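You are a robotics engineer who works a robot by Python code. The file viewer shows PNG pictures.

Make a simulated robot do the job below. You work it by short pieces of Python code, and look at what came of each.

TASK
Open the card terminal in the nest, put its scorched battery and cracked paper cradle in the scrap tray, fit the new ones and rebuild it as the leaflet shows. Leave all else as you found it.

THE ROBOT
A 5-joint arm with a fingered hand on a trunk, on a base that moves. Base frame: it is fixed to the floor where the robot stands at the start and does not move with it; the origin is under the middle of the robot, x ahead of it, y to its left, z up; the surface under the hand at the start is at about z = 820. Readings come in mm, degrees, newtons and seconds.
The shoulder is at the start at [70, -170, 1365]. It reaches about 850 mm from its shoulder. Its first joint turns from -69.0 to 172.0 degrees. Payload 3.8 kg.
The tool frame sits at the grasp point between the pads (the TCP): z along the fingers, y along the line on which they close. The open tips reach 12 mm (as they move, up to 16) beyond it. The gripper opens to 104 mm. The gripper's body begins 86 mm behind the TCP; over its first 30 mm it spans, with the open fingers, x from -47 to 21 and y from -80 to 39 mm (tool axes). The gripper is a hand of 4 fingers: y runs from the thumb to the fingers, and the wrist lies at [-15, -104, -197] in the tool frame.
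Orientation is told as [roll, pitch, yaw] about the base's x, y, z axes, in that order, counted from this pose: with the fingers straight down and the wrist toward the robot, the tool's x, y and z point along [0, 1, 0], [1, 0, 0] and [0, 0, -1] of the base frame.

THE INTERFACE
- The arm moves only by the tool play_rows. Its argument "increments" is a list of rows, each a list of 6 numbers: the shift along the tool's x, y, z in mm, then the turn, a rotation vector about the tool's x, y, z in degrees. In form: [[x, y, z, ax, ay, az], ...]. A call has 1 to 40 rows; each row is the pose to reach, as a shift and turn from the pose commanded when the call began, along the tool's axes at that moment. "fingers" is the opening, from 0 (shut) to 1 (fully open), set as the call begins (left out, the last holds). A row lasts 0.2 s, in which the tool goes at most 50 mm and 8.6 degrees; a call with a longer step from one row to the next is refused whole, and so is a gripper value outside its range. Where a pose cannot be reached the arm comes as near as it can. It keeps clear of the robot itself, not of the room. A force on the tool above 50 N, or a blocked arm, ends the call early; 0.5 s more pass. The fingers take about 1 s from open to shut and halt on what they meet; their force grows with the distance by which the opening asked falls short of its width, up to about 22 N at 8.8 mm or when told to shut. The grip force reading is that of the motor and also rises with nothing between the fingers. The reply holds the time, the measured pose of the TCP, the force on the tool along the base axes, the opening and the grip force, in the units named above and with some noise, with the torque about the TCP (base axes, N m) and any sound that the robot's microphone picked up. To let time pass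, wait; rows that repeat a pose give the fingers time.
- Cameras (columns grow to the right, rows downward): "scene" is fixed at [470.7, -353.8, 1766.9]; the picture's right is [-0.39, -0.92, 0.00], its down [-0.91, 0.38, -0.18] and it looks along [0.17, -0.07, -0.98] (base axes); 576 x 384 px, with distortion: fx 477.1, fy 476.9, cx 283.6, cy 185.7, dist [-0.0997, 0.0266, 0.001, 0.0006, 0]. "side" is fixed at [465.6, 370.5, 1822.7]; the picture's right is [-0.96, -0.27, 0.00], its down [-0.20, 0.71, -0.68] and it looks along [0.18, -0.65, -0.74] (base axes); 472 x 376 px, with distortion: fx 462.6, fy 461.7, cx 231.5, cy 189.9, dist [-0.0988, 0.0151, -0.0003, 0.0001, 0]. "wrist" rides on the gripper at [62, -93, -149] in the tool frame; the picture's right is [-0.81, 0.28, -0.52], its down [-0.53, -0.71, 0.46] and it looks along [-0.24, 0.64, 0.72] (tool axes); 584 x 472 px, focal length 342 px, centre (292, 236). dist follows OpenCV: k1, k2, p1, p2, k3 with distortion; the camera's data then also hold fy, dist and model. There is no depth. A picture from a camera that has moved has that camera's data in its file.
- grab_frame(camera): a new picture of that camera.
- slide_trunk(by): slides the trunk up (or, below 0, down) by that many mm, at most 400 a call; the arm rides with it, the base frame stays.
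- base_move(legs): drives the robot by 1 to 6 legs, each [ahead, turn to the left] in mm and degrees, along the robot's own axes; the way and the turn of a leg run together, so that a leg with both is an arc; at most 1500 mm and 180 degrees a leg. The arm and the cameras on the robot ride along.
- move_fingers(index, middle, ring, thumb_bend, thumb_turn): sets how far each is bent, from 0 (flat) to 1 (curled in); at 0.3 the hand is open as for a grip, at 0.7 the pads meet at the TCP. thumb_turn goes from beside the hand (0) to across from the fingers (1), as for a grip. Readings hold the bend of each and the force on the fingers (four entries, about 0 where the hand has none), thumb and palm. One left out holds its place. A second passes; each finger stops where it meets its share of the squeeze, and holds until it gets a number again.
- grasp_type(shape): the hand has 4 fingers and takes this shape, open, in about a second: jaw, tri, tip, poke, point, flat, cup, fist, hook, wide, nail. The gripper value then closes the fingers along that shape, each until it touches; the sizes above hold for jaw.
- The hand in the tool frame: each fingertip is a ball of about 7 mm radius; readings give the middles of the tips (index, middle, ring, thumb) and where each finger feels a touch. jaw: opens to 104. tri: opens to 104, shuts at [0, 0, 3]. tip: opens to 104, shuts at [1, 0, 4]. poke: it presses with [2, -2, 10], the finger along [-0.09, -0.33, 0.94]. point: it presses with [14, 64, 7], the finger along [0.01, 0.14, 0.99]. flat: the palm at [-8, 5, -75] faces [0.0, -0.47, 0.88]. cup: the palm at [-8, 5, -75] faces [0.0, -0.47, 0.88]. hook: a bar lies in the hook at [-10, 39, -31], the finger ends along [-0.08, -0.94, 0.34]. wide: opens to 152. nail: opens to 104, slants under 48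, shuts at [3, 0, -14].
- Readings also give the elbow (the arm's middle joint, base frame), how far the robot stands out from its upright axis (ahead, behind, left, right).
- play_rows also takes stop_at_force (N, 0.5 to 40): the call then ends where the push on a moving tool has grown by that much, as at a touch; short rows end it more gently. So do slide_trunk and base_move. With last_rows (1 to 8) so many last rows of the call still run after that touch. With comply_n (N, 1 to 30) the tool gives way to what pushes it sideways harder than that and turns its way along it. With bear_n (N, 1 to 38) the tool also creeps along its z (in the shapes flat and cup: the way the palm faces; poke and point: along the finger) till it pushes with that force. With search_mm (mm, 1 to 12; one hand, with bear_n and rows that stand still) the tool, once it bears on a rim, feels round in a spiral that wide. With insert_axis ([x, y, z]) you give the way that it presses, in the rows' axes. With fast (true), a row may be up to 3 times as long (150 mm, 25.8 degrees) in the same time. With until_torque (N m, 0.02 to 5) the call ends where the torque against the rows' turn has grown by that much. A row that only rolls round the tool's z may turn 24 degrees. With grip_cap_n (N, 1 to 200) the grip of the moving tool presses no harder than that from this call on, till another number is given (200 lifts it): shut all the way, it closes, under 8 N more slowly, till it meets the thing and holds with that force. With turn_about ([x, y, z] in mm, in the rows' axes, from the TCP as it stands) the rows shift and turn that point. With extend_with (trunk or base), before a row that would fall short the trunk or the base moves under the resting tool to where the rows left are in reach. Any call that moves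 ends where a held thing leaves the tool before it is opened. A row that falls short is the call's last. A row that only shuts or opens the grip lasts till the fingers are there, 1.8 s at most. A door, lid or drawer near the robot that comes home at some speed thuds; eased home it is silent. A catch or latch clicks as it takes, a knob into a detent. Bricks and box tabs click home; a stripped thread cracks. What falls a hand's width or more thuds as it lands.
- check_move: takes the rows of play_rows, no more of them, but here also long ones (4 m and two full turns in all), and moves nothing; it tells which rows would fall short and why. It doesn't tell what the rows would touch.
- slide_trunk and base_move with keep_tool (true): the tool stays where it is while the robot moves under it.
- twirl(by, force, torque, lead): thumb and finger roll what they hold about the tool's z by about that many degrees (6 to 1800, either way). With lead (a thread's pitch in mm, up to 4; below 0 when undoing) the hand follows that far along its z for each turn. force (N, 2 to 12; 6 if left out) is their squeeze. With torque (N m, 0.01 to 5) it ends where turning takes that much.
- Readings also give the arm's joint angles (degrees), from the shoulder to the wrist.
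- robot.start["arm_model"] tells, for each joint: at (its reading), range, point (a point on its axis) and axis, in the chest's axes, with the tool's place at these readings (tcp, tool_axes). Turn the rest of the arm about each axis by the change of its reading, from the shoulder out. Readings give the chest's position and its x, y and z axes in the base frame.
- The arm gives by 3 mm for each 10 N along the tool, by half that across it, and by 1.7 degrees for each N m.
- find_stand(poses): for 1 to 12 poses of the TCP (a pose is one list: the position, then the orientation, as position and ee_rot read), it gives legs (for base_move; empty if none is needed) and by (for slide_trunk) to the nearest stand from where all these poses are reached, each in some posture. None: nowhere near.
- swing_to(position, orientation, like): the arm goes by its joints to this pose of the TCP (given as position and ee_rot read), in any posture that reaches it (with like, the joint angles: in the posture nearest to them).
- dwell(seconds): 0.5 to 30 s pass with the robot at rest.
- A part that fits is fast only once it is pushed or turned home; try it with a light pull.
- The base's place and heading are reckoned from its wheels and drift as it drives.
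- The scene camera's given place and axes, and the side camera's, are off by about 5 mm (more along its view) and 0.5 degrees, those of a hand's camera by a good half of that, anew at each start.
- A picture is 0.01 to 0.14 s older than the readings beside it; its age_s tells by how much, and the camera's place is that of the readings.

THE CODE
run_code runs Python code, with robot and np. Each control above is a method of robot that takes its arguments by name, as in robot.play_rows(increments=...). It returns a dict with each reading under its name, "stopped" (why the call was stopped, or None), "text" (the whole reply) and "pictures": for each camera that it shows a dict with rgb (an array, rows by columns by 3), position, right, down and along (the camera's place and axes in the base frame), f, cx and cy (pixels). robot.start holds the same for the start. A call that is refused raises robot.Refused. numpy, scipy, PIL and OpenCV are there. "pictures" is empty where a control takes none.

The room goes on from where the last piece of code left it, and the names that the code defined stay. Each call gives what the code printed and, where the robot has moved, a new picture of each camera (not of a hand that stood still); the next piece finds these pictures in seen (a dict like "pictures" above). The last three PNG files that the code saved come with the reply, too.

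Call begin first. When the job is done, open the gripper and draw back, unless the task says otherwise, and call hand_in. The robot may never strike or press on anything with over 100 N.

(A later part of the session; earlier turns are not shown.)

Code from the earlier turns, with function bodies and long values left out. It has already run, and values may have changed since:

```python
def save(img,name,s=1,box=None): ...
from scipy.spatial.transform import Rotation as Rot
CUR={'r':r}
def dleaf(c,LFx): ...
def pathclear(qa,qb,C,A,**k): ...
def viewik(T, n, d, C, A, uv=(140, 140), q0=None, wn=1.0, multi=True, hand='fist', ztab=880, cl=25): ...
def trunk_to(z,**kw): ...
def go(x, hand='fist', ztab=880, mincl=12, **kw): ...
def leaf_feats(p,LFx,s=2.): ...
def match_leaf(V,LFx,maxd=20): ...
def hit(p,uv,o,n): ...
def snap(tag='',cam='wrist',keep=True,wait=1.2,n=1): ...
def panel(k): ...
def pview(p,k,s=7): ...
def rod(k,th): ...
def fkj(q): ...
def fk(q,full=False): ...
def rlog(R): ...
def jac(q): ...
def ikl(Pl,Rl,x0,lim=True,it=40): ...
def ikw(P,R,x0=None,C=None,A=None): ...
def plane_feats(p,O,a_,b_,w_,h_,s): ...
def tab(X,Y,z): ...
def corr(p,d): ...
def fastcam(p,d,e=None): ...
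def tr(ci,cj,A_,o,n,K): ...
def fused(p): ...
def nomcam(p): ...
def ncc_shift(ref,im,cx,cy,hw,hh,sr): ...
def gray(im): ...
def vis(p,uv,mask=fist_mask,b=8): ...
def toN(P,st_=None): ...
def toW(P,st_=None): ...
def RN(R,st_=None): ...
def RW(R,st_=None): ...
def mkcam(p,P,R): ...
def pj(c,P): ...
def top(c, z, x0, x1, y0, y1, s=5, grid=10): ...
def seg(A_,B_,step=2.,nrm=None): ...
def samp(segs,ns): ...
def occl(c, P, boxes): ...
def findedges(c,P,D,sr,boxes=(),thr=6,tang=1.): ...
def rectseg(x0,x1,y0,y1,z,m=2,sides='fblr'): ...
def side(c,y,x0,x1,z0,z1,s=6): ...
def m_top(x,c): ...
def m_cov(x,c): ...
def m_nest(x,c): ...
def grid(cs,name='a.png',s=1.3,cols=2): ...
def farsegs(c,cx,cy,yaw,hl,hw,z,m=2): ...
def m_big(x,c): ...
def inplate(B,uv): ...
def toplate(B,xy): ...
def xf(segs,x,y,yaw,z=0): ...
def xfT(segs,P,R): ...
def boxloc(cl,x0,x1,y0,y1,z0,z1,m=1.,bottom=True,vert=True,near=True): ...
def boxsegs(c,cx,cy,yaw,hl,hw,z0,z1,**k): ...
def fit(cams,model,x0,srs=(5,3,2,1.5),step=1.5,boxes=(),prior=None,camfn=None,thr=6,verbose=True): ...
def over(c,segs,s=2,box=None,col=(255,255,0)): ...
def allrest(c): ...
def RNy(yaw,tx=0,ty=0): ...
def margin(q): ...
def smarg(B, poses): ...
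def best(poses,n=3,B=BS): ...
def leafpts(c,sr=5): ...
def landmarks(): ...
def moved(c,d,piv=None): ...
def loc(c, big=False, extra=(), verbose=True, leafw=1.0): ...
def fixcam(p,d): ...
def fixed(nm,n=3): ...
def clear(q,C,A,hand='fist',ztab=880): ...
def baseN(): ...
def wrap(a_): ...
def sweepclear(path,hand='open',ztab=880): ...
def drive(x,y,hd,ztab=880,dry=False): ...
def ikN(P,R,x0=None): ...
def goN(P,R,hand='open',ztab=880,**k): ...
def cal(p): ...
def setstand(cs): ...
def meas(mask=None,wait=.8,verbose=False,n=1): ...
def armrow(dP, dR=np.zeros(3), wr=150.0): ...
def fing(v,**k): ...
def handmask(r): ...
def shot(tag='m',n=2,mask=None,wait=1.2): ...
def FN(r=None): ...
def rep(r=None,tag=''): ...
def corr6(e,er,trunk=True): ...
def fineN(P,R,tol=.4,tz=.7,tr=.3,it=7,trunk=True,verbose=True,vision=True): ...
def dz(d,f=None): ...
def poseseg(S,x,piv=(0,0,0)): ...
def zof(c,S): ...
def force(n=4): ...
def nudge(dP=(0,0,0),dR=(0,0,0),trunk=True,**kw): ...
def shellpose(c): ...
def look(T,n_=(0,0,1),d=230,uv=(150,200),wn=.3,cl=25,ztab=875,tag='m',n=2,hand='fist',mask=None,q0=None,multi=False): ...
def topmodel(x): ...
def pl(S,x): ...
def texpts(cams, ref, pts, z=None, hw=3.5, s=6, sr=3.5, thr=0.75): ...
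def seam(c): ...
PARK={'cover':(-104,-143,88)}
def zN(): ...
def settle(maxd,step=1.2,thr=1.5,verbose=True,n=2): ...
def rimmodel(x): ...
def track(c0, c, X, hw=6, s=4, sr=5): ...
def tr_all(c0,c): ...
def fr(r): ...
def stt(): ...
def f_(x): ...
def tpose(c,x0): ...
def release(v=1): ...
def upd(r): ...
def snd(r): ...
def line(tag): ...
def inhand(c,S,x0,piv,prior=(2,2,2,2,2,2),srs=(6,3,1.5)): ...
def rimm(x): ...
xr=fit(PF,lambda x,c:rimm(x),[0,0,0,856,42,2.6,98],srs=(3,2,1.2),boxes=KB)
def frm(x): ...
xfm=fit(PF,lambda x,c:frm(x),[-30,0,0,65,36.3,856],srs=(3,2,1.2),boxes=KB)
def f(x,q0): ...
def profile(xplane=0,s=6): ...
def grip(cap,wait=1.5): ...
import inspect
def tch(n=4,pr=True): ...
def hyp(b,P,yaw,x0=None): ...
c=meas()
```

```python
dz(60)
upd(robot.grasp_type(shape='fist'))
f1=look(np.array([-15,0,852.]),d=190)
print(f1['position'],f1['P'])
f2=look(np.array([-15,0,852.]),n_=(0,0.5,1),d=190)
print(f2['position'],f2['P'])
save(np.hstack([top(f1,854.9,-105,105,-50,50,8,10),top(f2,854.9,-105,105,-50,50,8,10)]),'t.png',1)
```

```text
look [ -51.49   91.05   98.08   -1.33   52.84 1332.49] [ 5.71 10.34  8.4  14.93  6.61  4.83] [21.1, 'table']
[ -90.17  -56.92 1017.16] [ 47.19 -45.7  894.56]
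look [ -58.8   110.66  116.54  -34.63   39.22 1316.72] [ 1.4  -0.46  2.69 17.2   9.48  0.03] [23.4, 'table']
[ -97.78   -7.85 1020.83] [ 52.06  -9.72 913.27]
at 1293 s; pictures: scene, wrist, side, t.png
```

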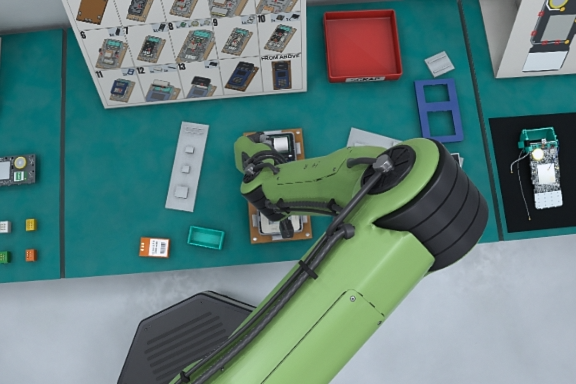

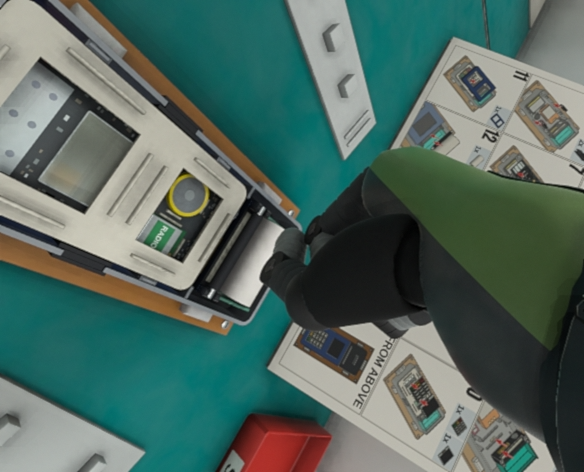

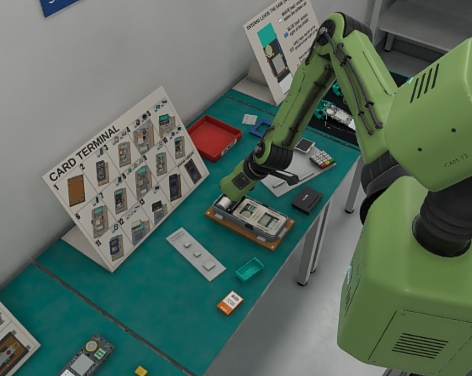

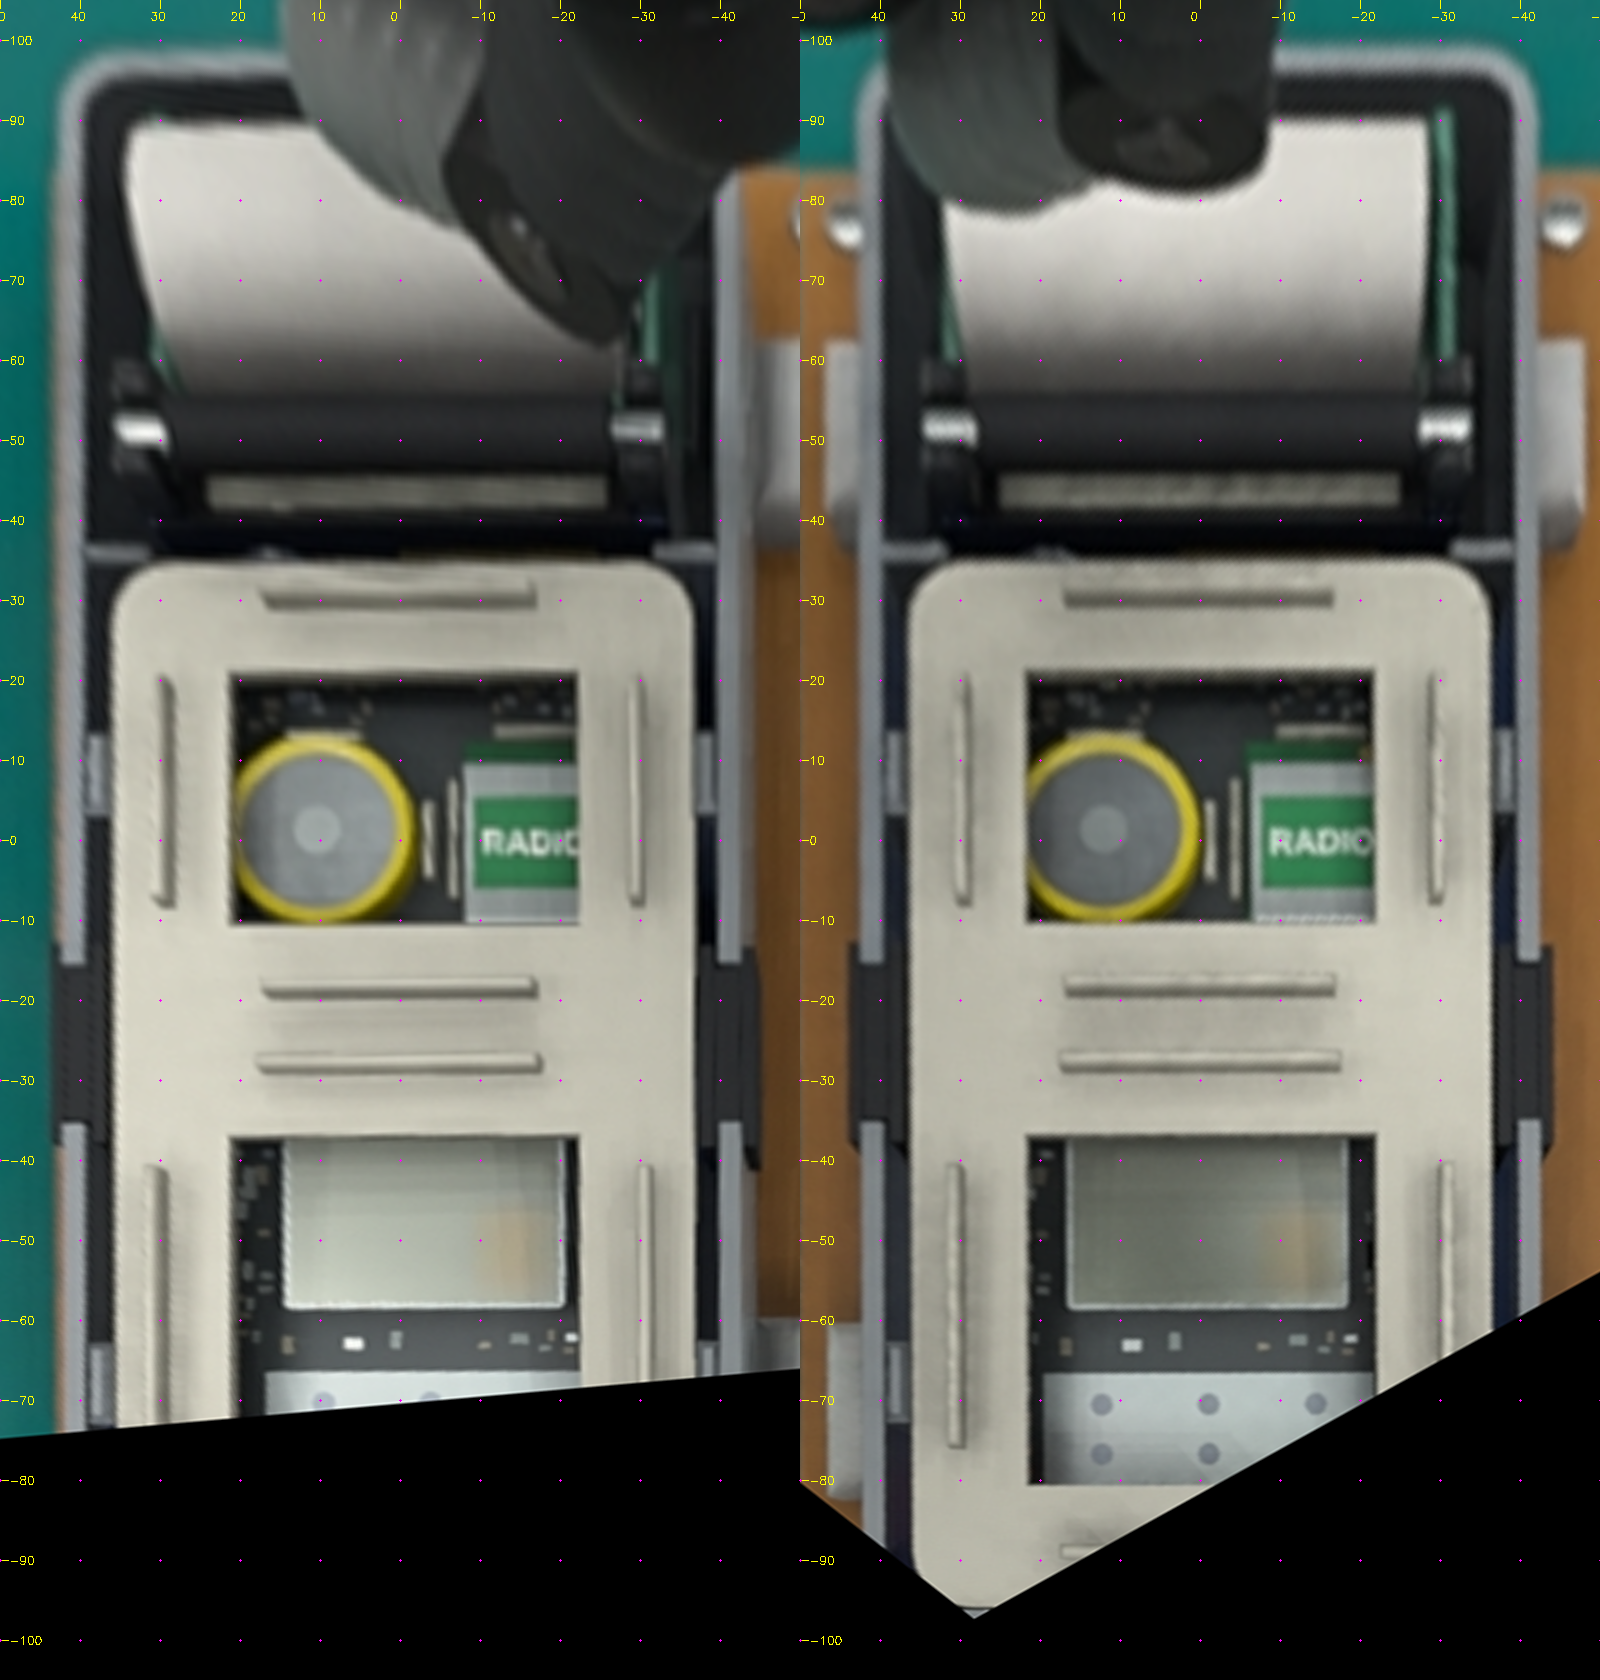

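```python
goN(np.array([-25,0.5,895.]),RNy(0),hand='fist')
upd(robot.grasp_type(shape='nail')); fing(0.29); tch(2)
dz(-38)
c=fineN(np.array([-25,0.5,853.]),RNy(0),tol=0.4,tz=1.5,tr=0.3,it=5)
d=c['P'][2]-845.3
out=settle(d-0.4,step=1.2,thr=1.3)
tch(2)
c=meas(); print(c['P'],np.degrees(Rot.from_matrix(c['R']@RNy(0).T).as_rotvec())); save(c['rgb'],'w.png',2)
```

```text
idx tip [  1.3  21.2 -13.3] touch [nan nan nan] d [nan nan nan] f 0.0
   thb tip [  1.8 -23.4 -14.4] touch [nan nan nan] d [nan nan nan] f 0.0
   w 30.4 gf 0.0 z 895.7 F [-0.2 -1.1  0.9]
fine 1 err [-0.01 -0.11 -0.12] [ 0.22 -0.08  0.05]
settle 852.5:-0.4 850.4:-0.6 849.1:-0.3 848.4:-0.7 847.3:-1.2 847.8:-0.3 F [-0.25  0.45 -0.3   0.    0.    0.  ]
   idx tip [  1.3  21.2 -13.3] touch [nan nan nan] d [nan nan nan] f 0.0
   thb tip [  1.8 -23.4 -14.4] touch [nan nan nan] d [nan nan nan] f 0.1
   w 30.4 gf 0.0 z 847.9 F [-0.4  0.2  0.1]
[-24.77   0.21 846.3 ] [ 0.21 -0.09  0.05]
at 1313 s; pictures: scene, wrist, side, w.png
```

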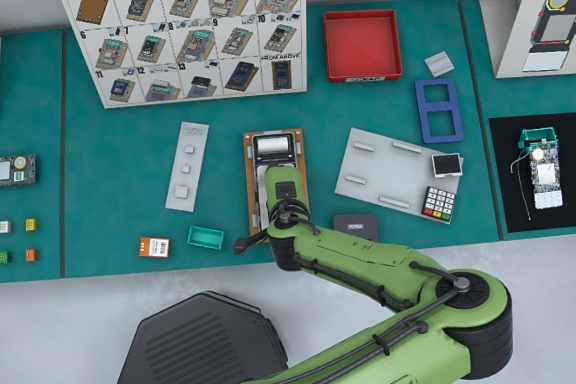

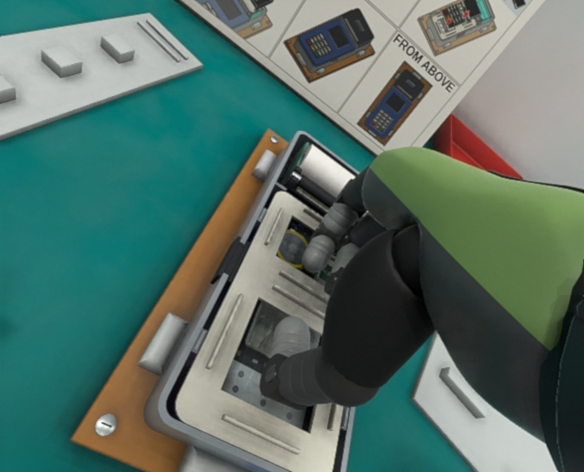

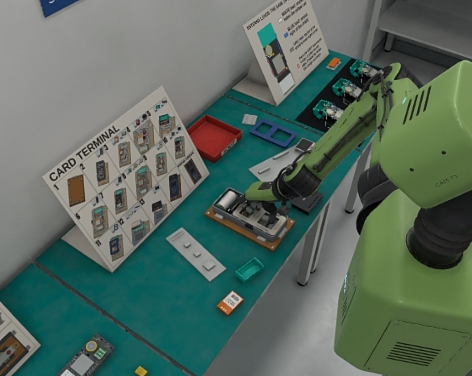

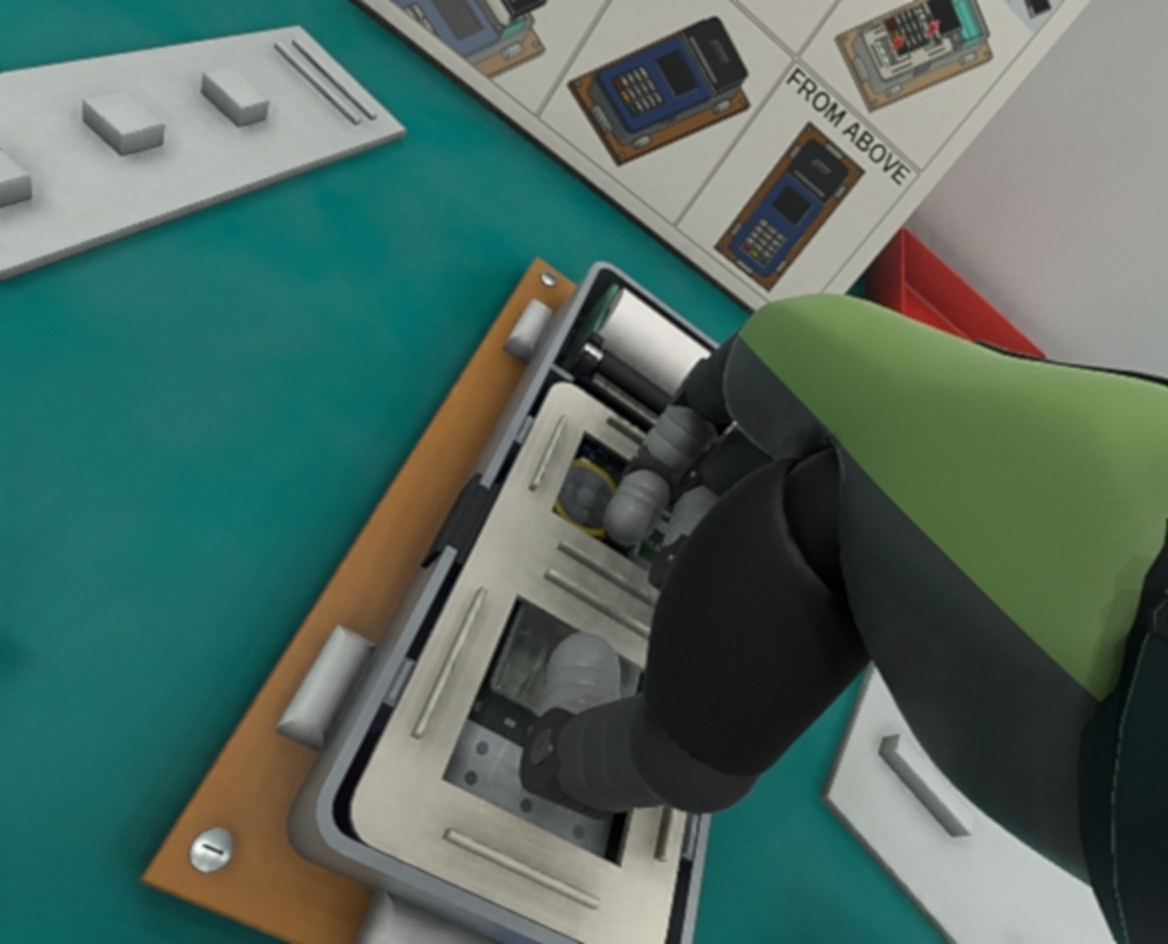

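```python
out=settle(1.6,step=0.8,thr=1.3)
tch(2); c=meas(); print(c['P'])
grip(7)
T,Tp,FF=tch(3)
cf0=meas(); print(cf0['P'],'N touch',[np.round(cf0['P']+cf0['R']@t,1) for t in T[[0,3]]])
```

```text
settle 845.3:-0.1 845.4:-1.1 F [ 0.25 -0.45 -1.1   0.    0.    0.  ]
   idx tip [  1.3  21.2 -13.3] touch [nan nan nan] d [nan nan nan] f 0.0
   thb tip [  1.8 -23.4 -14.4] touch [nan nan nan] d [nan nan nan] f 0.0
   w 30.4 gf 0.0 z 845.3 F [ 0.6  0.4 -0.4]
[-24.82   0.17 844.22]
  NOTE {'stopped in row 1': 'the held thing left the tool; the commanded pose is now the measured one'}
grip w 21.6 4.7 [6.8, 0.0, 0.1, 0.0, 4.2, 0.0] tips [[3.1, 18.2, -14.7], [-8.6, -2.5, -55.5], [-24.9, -6.1, -61.9], [2.0, -17.7, -16.6]] touch [[1.8, 13.8, -9.7], None, None, [2.6, -11.4, -10.2]] F [ 3.15 -0.98  1.3 ]
   idx tip [  3.1  18.2 -14.7] touch [  1.6  14.2 -10.2] d [-1.5 -4.   4.5] f 6.9
   thb tip [  2.  -17.7 -16.6] touch [  3.5 -12.   -9.9] d [1.5 5.7 6.7] f 4.3
   w 21.6 gf 5.0 z 844.2 F [ 2.6 -0.1  1.2]
[-24.19   0.19 844.41] N touch [array([-10. ,   1.8, 854.7]), array([-36.2,   3.7, 854.4])]
at 1324 s; pictures: scene, wrist, side
```

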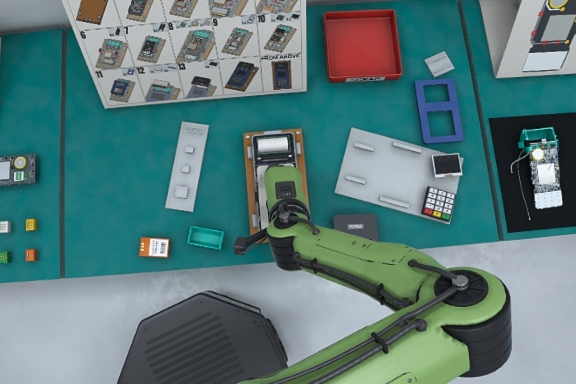

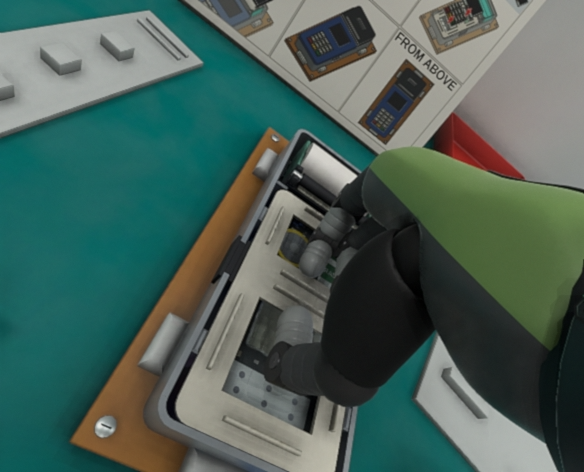

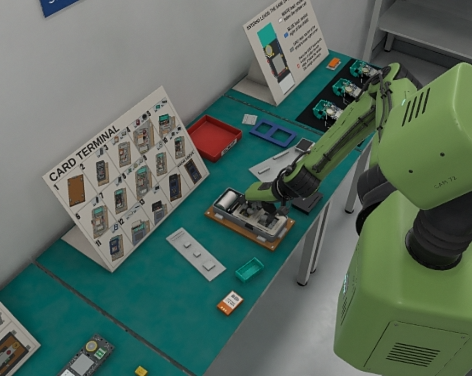

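```python
dz(2); T,Tp,FF=tch(2); c=meas(); print(c['P'],'N touch',[np.round(c['P']+c['R']@t,1) for t in T[[0,3]]])
dz(3); T,Tp,FF=tch(2); cf1=meas(); print(cf1['P'],'N touch',[np.round(cf1['P']+cf1['R']@t,1) for t in T[[0,3]]])
save(np.hstack([cf0['rgb'][150:472,130:400],cf1['rgb'][150:472,130:400]]),'w.png',3)
```

```text
idx tip [  3.1  18.2 -14.7] touch [ 0.8 13.4 -9. ] d [-2.2 -4.8  5.6] f 9.0
   thb tip [  2.  -17.7 -16.6] touch [  5.4 -13.   -9.4] d [3.4 4.7 7.3] f 5.7
   w 21.2 gf 4.8 z 845.1 F [ 1.1  1.3 -3.3]
[-23.93  -0.51 845.58] N touch [array([-10.6,   0.3, 854.6]), array([-36.9,   4.9, 854.9])]
   idx tip [  3.7  18.3 -13.3] touch [ 0.8 14.  -8.8] d [-2.8 -4.2  4.5] f 10.2
   thb tip [  2.5 -18.1 -15.1] touch [ -1.  -11.8  -8.4] d [-3.5  6.3  6.7] f 3.0
   w 19.2 gf 5.3 z 849.3 F [ 2.1  0.8 -2.1]
[-24.14  -0.25 848.79] N touch [array([-10.1,   0.6, 857.6]), array([-35.9,  -1.2, 857.2])]
at 1329 s; pictures: scene, wrist, side, w.png
```

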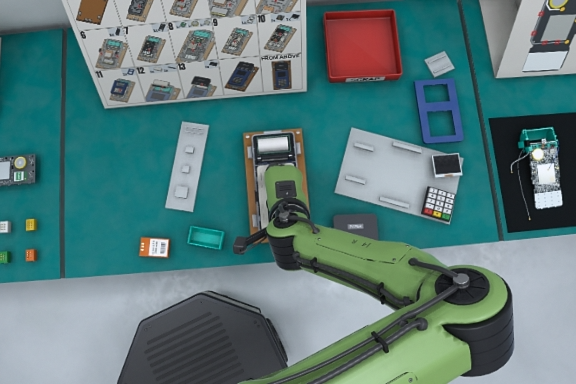

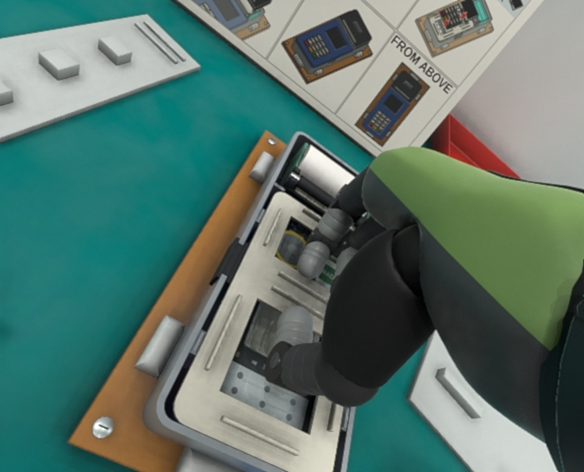

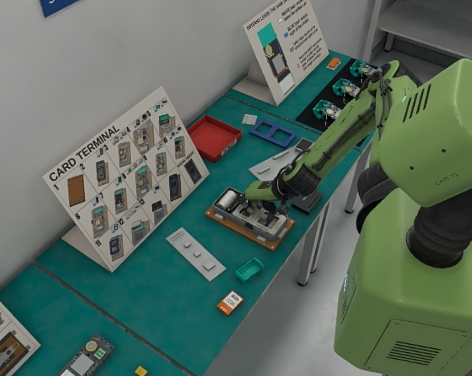

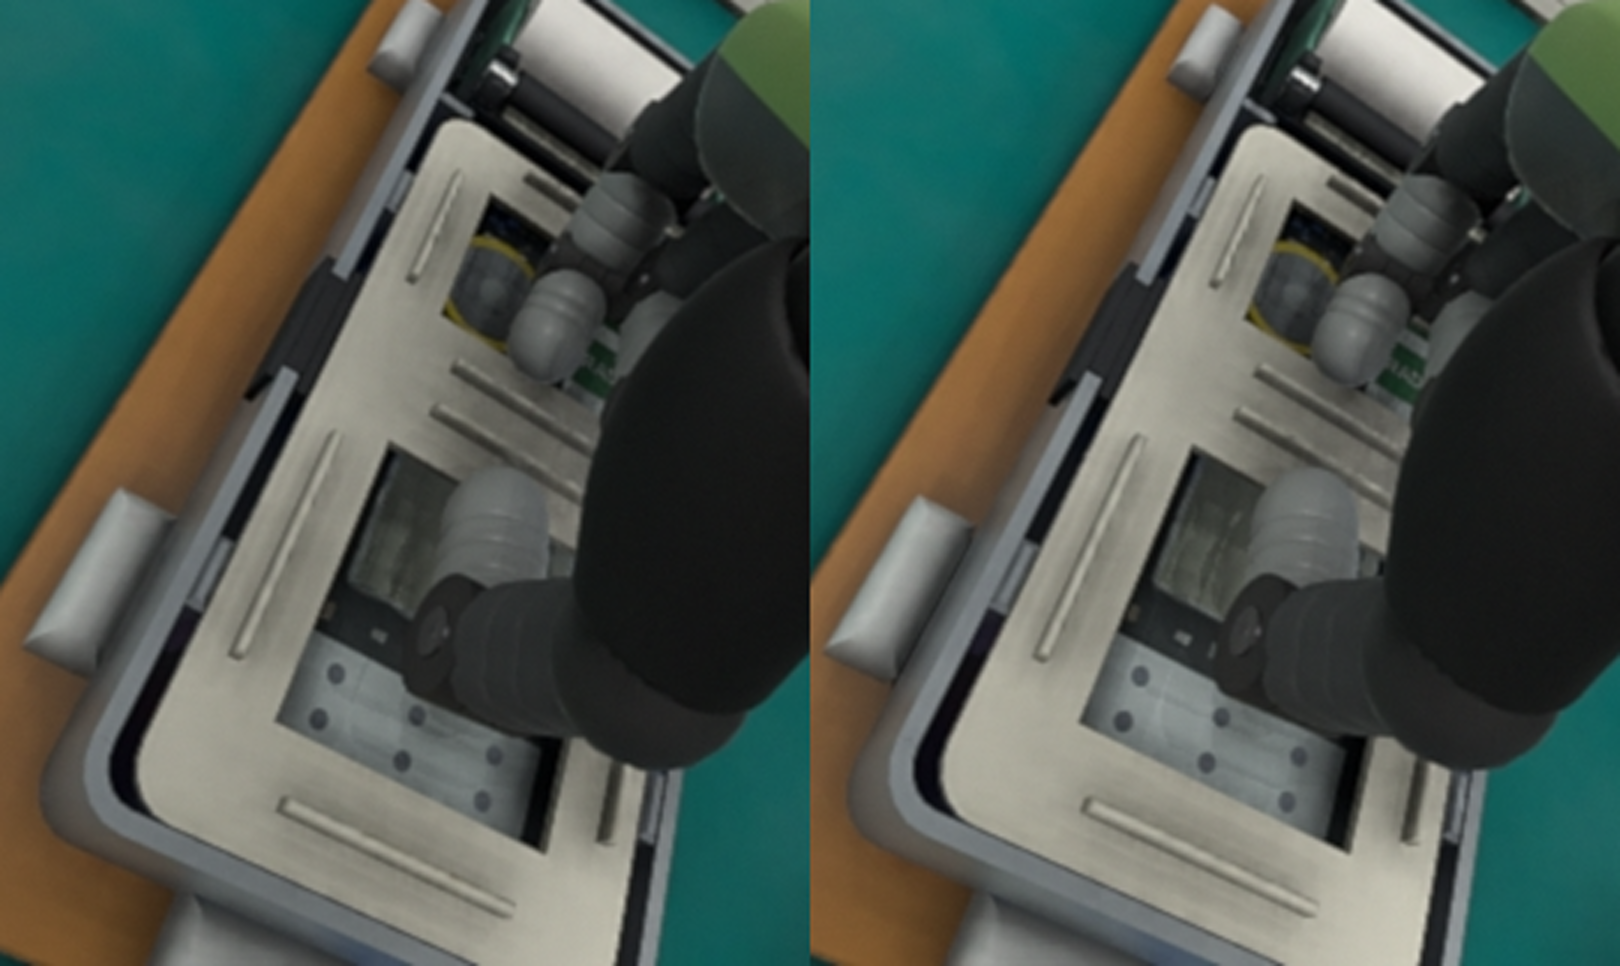

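```python
print(force(3))
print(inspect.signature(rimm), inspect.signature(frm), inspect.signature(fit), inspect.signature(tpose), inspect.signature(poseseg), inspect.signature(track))
print(xr, xfm)
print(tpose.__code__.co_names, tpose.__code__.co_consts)
save(np.hstack([top(cf0,855.8,-105,105,-50,70,7,10),top(cf1,855.8,-105,105,-50,70,7,10)]),'t.png',1)
```

```text
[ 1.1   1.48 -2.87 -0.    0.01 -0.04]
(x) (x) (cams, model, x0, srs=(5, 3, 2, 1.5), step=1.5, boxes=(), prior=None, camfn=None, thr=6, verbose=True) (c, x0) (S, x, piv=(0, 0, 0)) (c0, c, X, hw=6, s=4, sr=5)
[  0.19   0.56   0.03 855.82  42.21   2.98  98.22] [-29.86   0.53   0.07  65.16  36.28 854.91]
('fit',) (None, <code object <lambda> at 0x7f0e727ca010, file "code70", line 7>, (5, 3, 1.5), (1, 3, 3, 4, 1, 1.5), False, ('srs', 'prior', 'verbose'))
at 1331 s; pictures: scene, wrist, side, t.png
```

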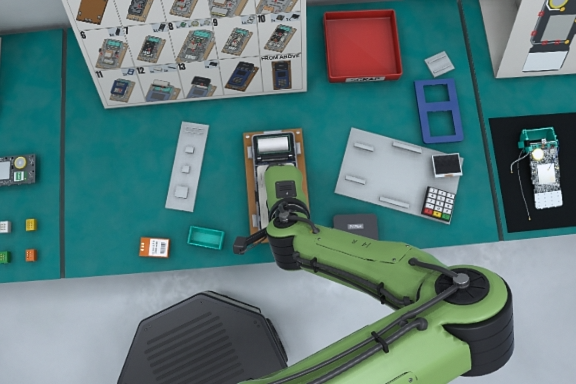

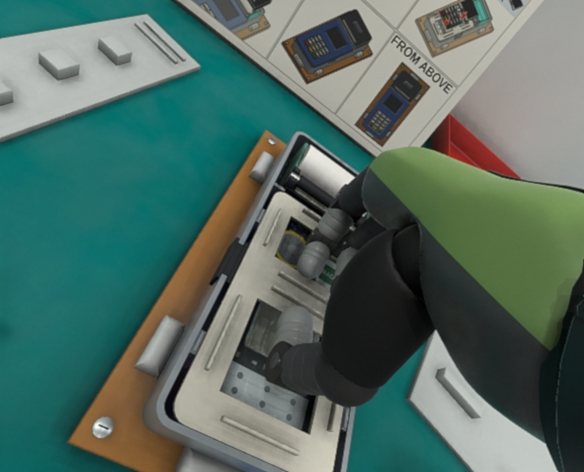

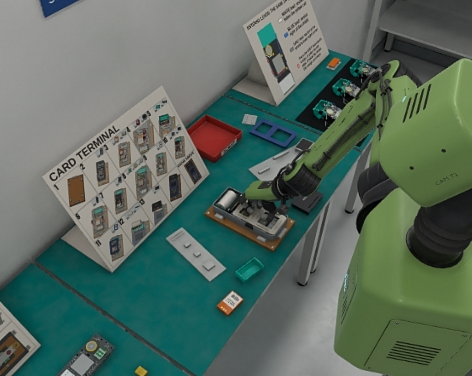

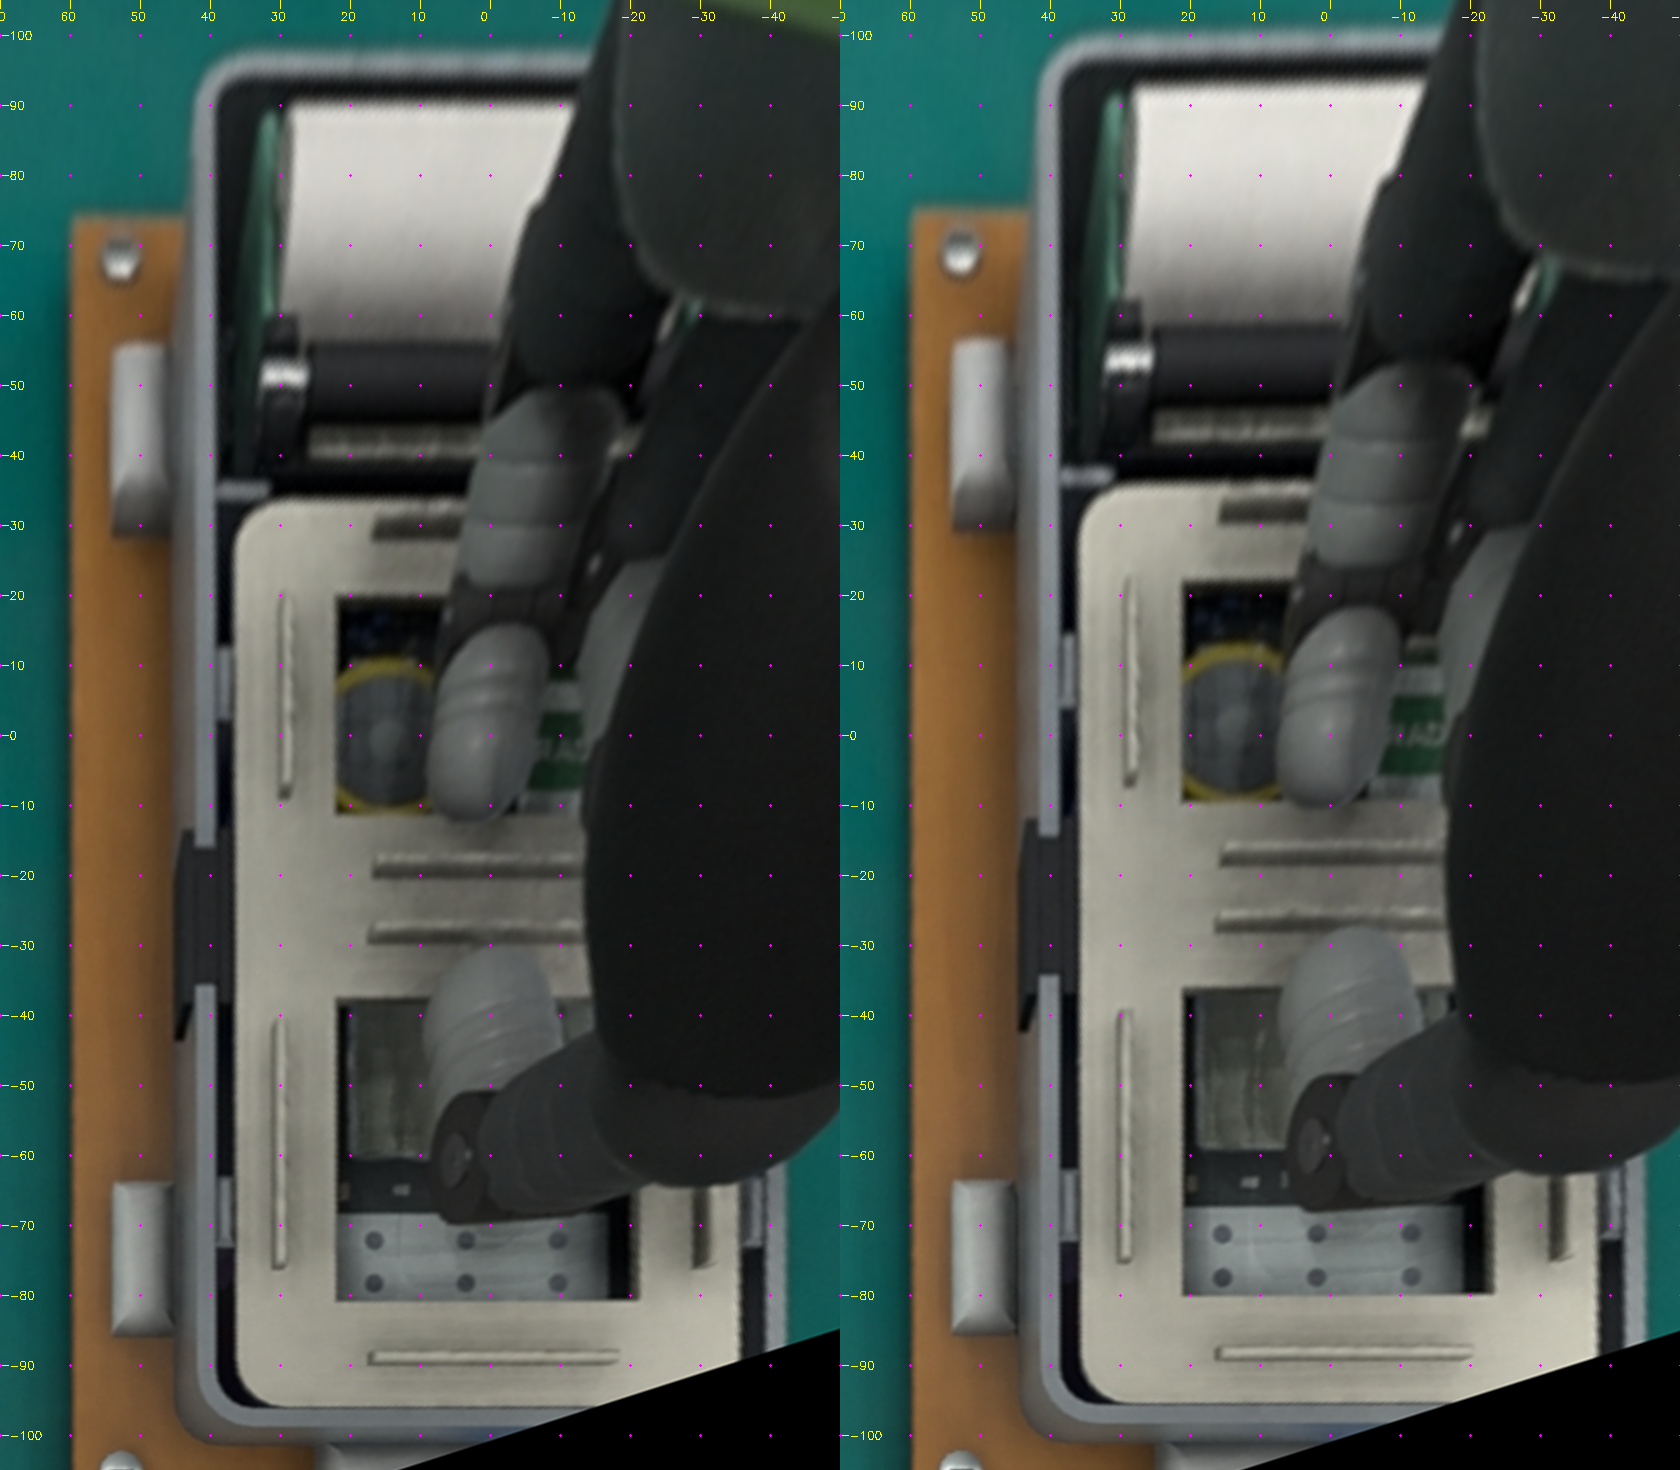

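```python
def st(tag='',n=2):
    F=force(n); r=CUR['r']
    print(tag,'z %.1f'%zN(),'F',np.round(F[:3],1),'M',np.round(F[3:],2),'ff',r['finger forces'],'w',r['width'],'gf',r['finger_force'])
    return F
nudge(dP=(0.3,0.5,0),trunk=False)
for i in range(7):
    dz(-1.0); F=st()
    if F[2]>-0.6: break
c=meas(); print(c['P'])
save(np.hstack([top(cf0,855.8,-105,105,-50,70,7,10),top(c,855.8,-105,105,-50,70,7,10)]),'t.png',1)
```

```text
z 849.0 F [ 0.8 -0.1 -2.6] M [ 0.01  0.1  -0.02] ff [9.7, 0.0, 0.0, 0.0, 2.6, 0.1] w 19.3 gf 5.0
 z 847.0 F [ 0.9 -0.2 -3.2] M [ 0.01  0.07 -0.03] ff [10.0, 0.1, 0.0, 0.1, 2.6, 0.0] w 19.3 gf 5.2
 z 847.5 F [ 0.1 -0.4 -1.8] M [ 0.04  0.07 -0.04] ff [11.0, 0.0, 0.1, 0.0, 3.1, 0.0] w 19.3 gf 5.3
 z 846.0 F [ 0.3 -2.3  1.6] M [ 0.04  0.02 -0.02] ff [10.7, 0.1, 0.0, 0.0, 5.5, 0.0] w 19.9 gf 5.2
[-23.39   0.56 845.35]
at 1339 s; pictures: scene, wrist, side, t.png
```

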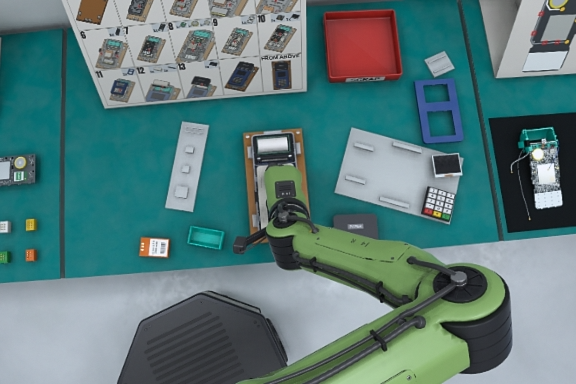

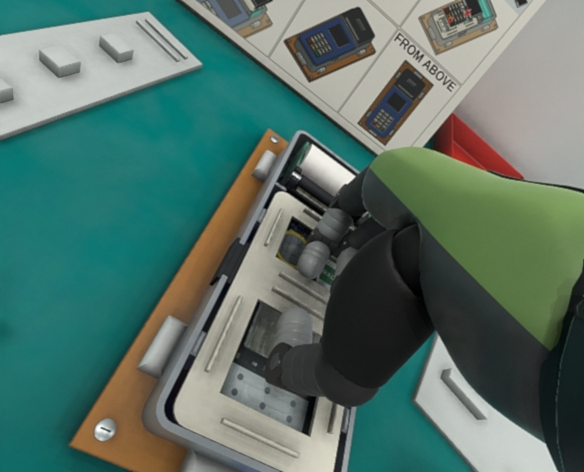

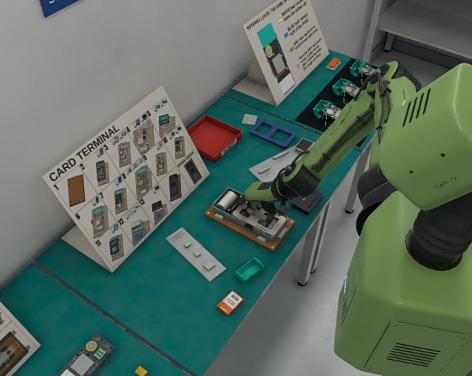

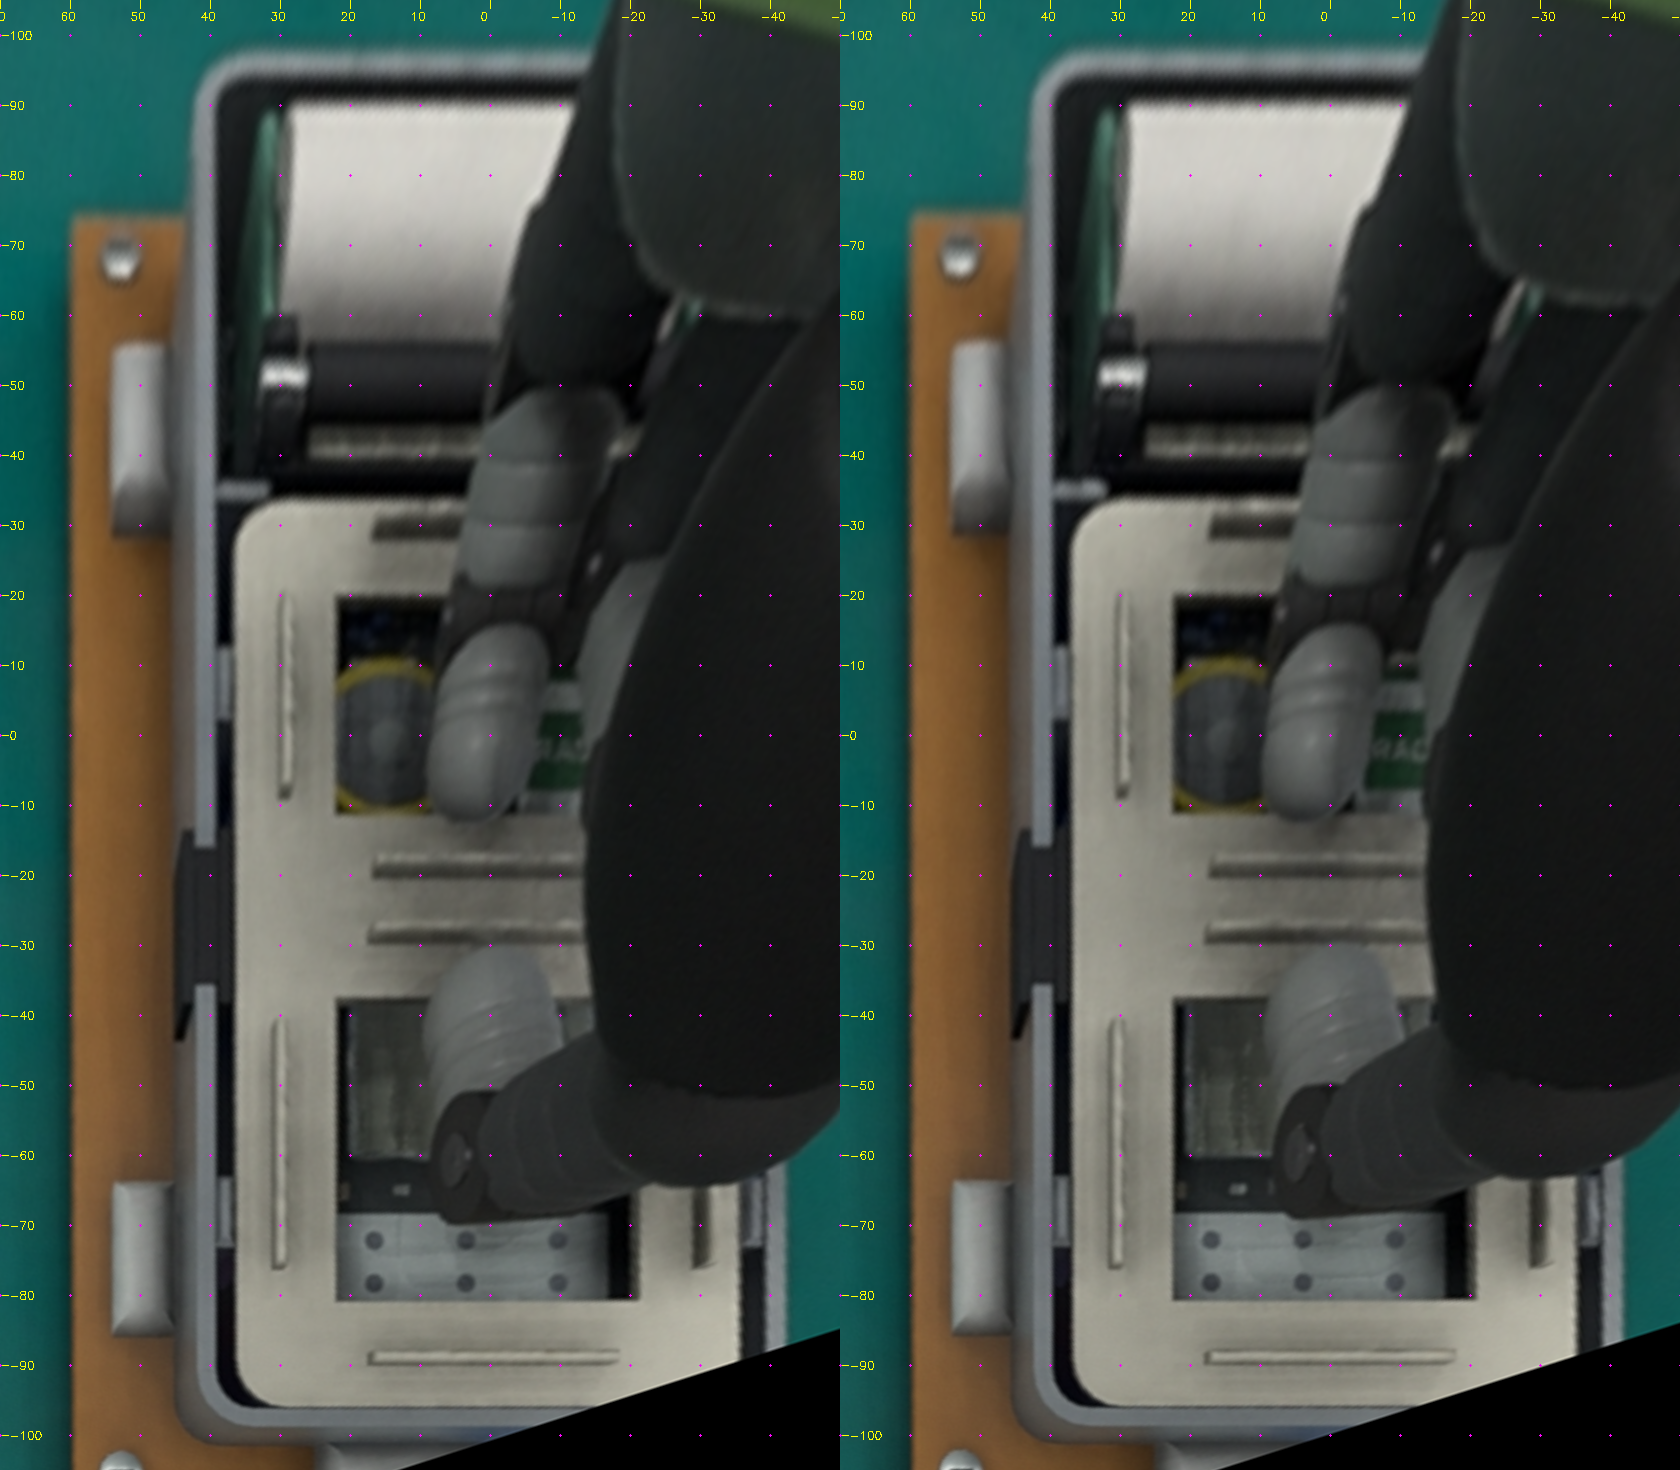

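```python
for i in range(8):
    nudge(dP=(-0.9,0,0.1),trunk=False); F=st('push%d'%i)
    if F[0]>7.5: break
T,Tp,FF=tch(2)
c=meas(); print(c['P'])
save(np.hstack([top(cf0,855.8,-105,105,-50,70,7,10),top(c,855.8,-105,105,-50,70,7,10)]),'t.png',1)
```

```text
push0 z 846.0 F [2.2 0.2 0.1] M [0.03 0.01 0.01] ff [13.7, 0.0, 0.0, 0.1, 10.3, 0.0] w 19.9 gf 4.9
push1 z 846.1 F [ 5.3 -0.5 -2.4] M [ 0.01  0.01 -0.  ] ff [13.6, 0.0, 0.1, 0.2, 6.7, 0.1] w 20.2 gf 4.5
push2 z 846.1 F [ 5.4 -0.8 -2.7] M [ 0.02  0.02 -0.  ] ff [13.4, 0.0, 0.0, 0.0, 6.6, 0.0] w 20.2 gf 4.8
push3 z 846.7 F [ 5.6  1.6 -0.4] M [ 0.04  0.05 -0.02] ff [17.0, 0.0, 0.1, 0.0, 0.4, 0.0] w 20.9 gf 5.0
push4 z 844.4 F [6.8 1.4 0.1] M [0.01 0.06 0.01] ff [17.4, 0.0, 0.0, 0.0, 0.9, 0.1] w 21.9 gf 4.7
push5 z 844.4 F [7.7 0.6 0.2] M [ 0.02  0.07 -0.02] ff [17.5, 0.0, 0.0, 0.0, 0.6, 0.0] w 21.9 gf 4.7
   idx tip [  1.9  20.2 -12.5] touch [ 1.  16.2 -8. ] d [-1.  -3.9  4.4] f 17.3
   thb tip [  2.6 -16.8 -15.6] touch [ -1.1 -10.   -8.6] d [-3.7  6.9  7. ] f 0.6
   w 21.8 gf 4.3 z 844.4 F [7.9 1.2 0.4]
[-26.35   0.9  846.09]
at 1350 s; pictures: scene, wrist, side, t.png
```

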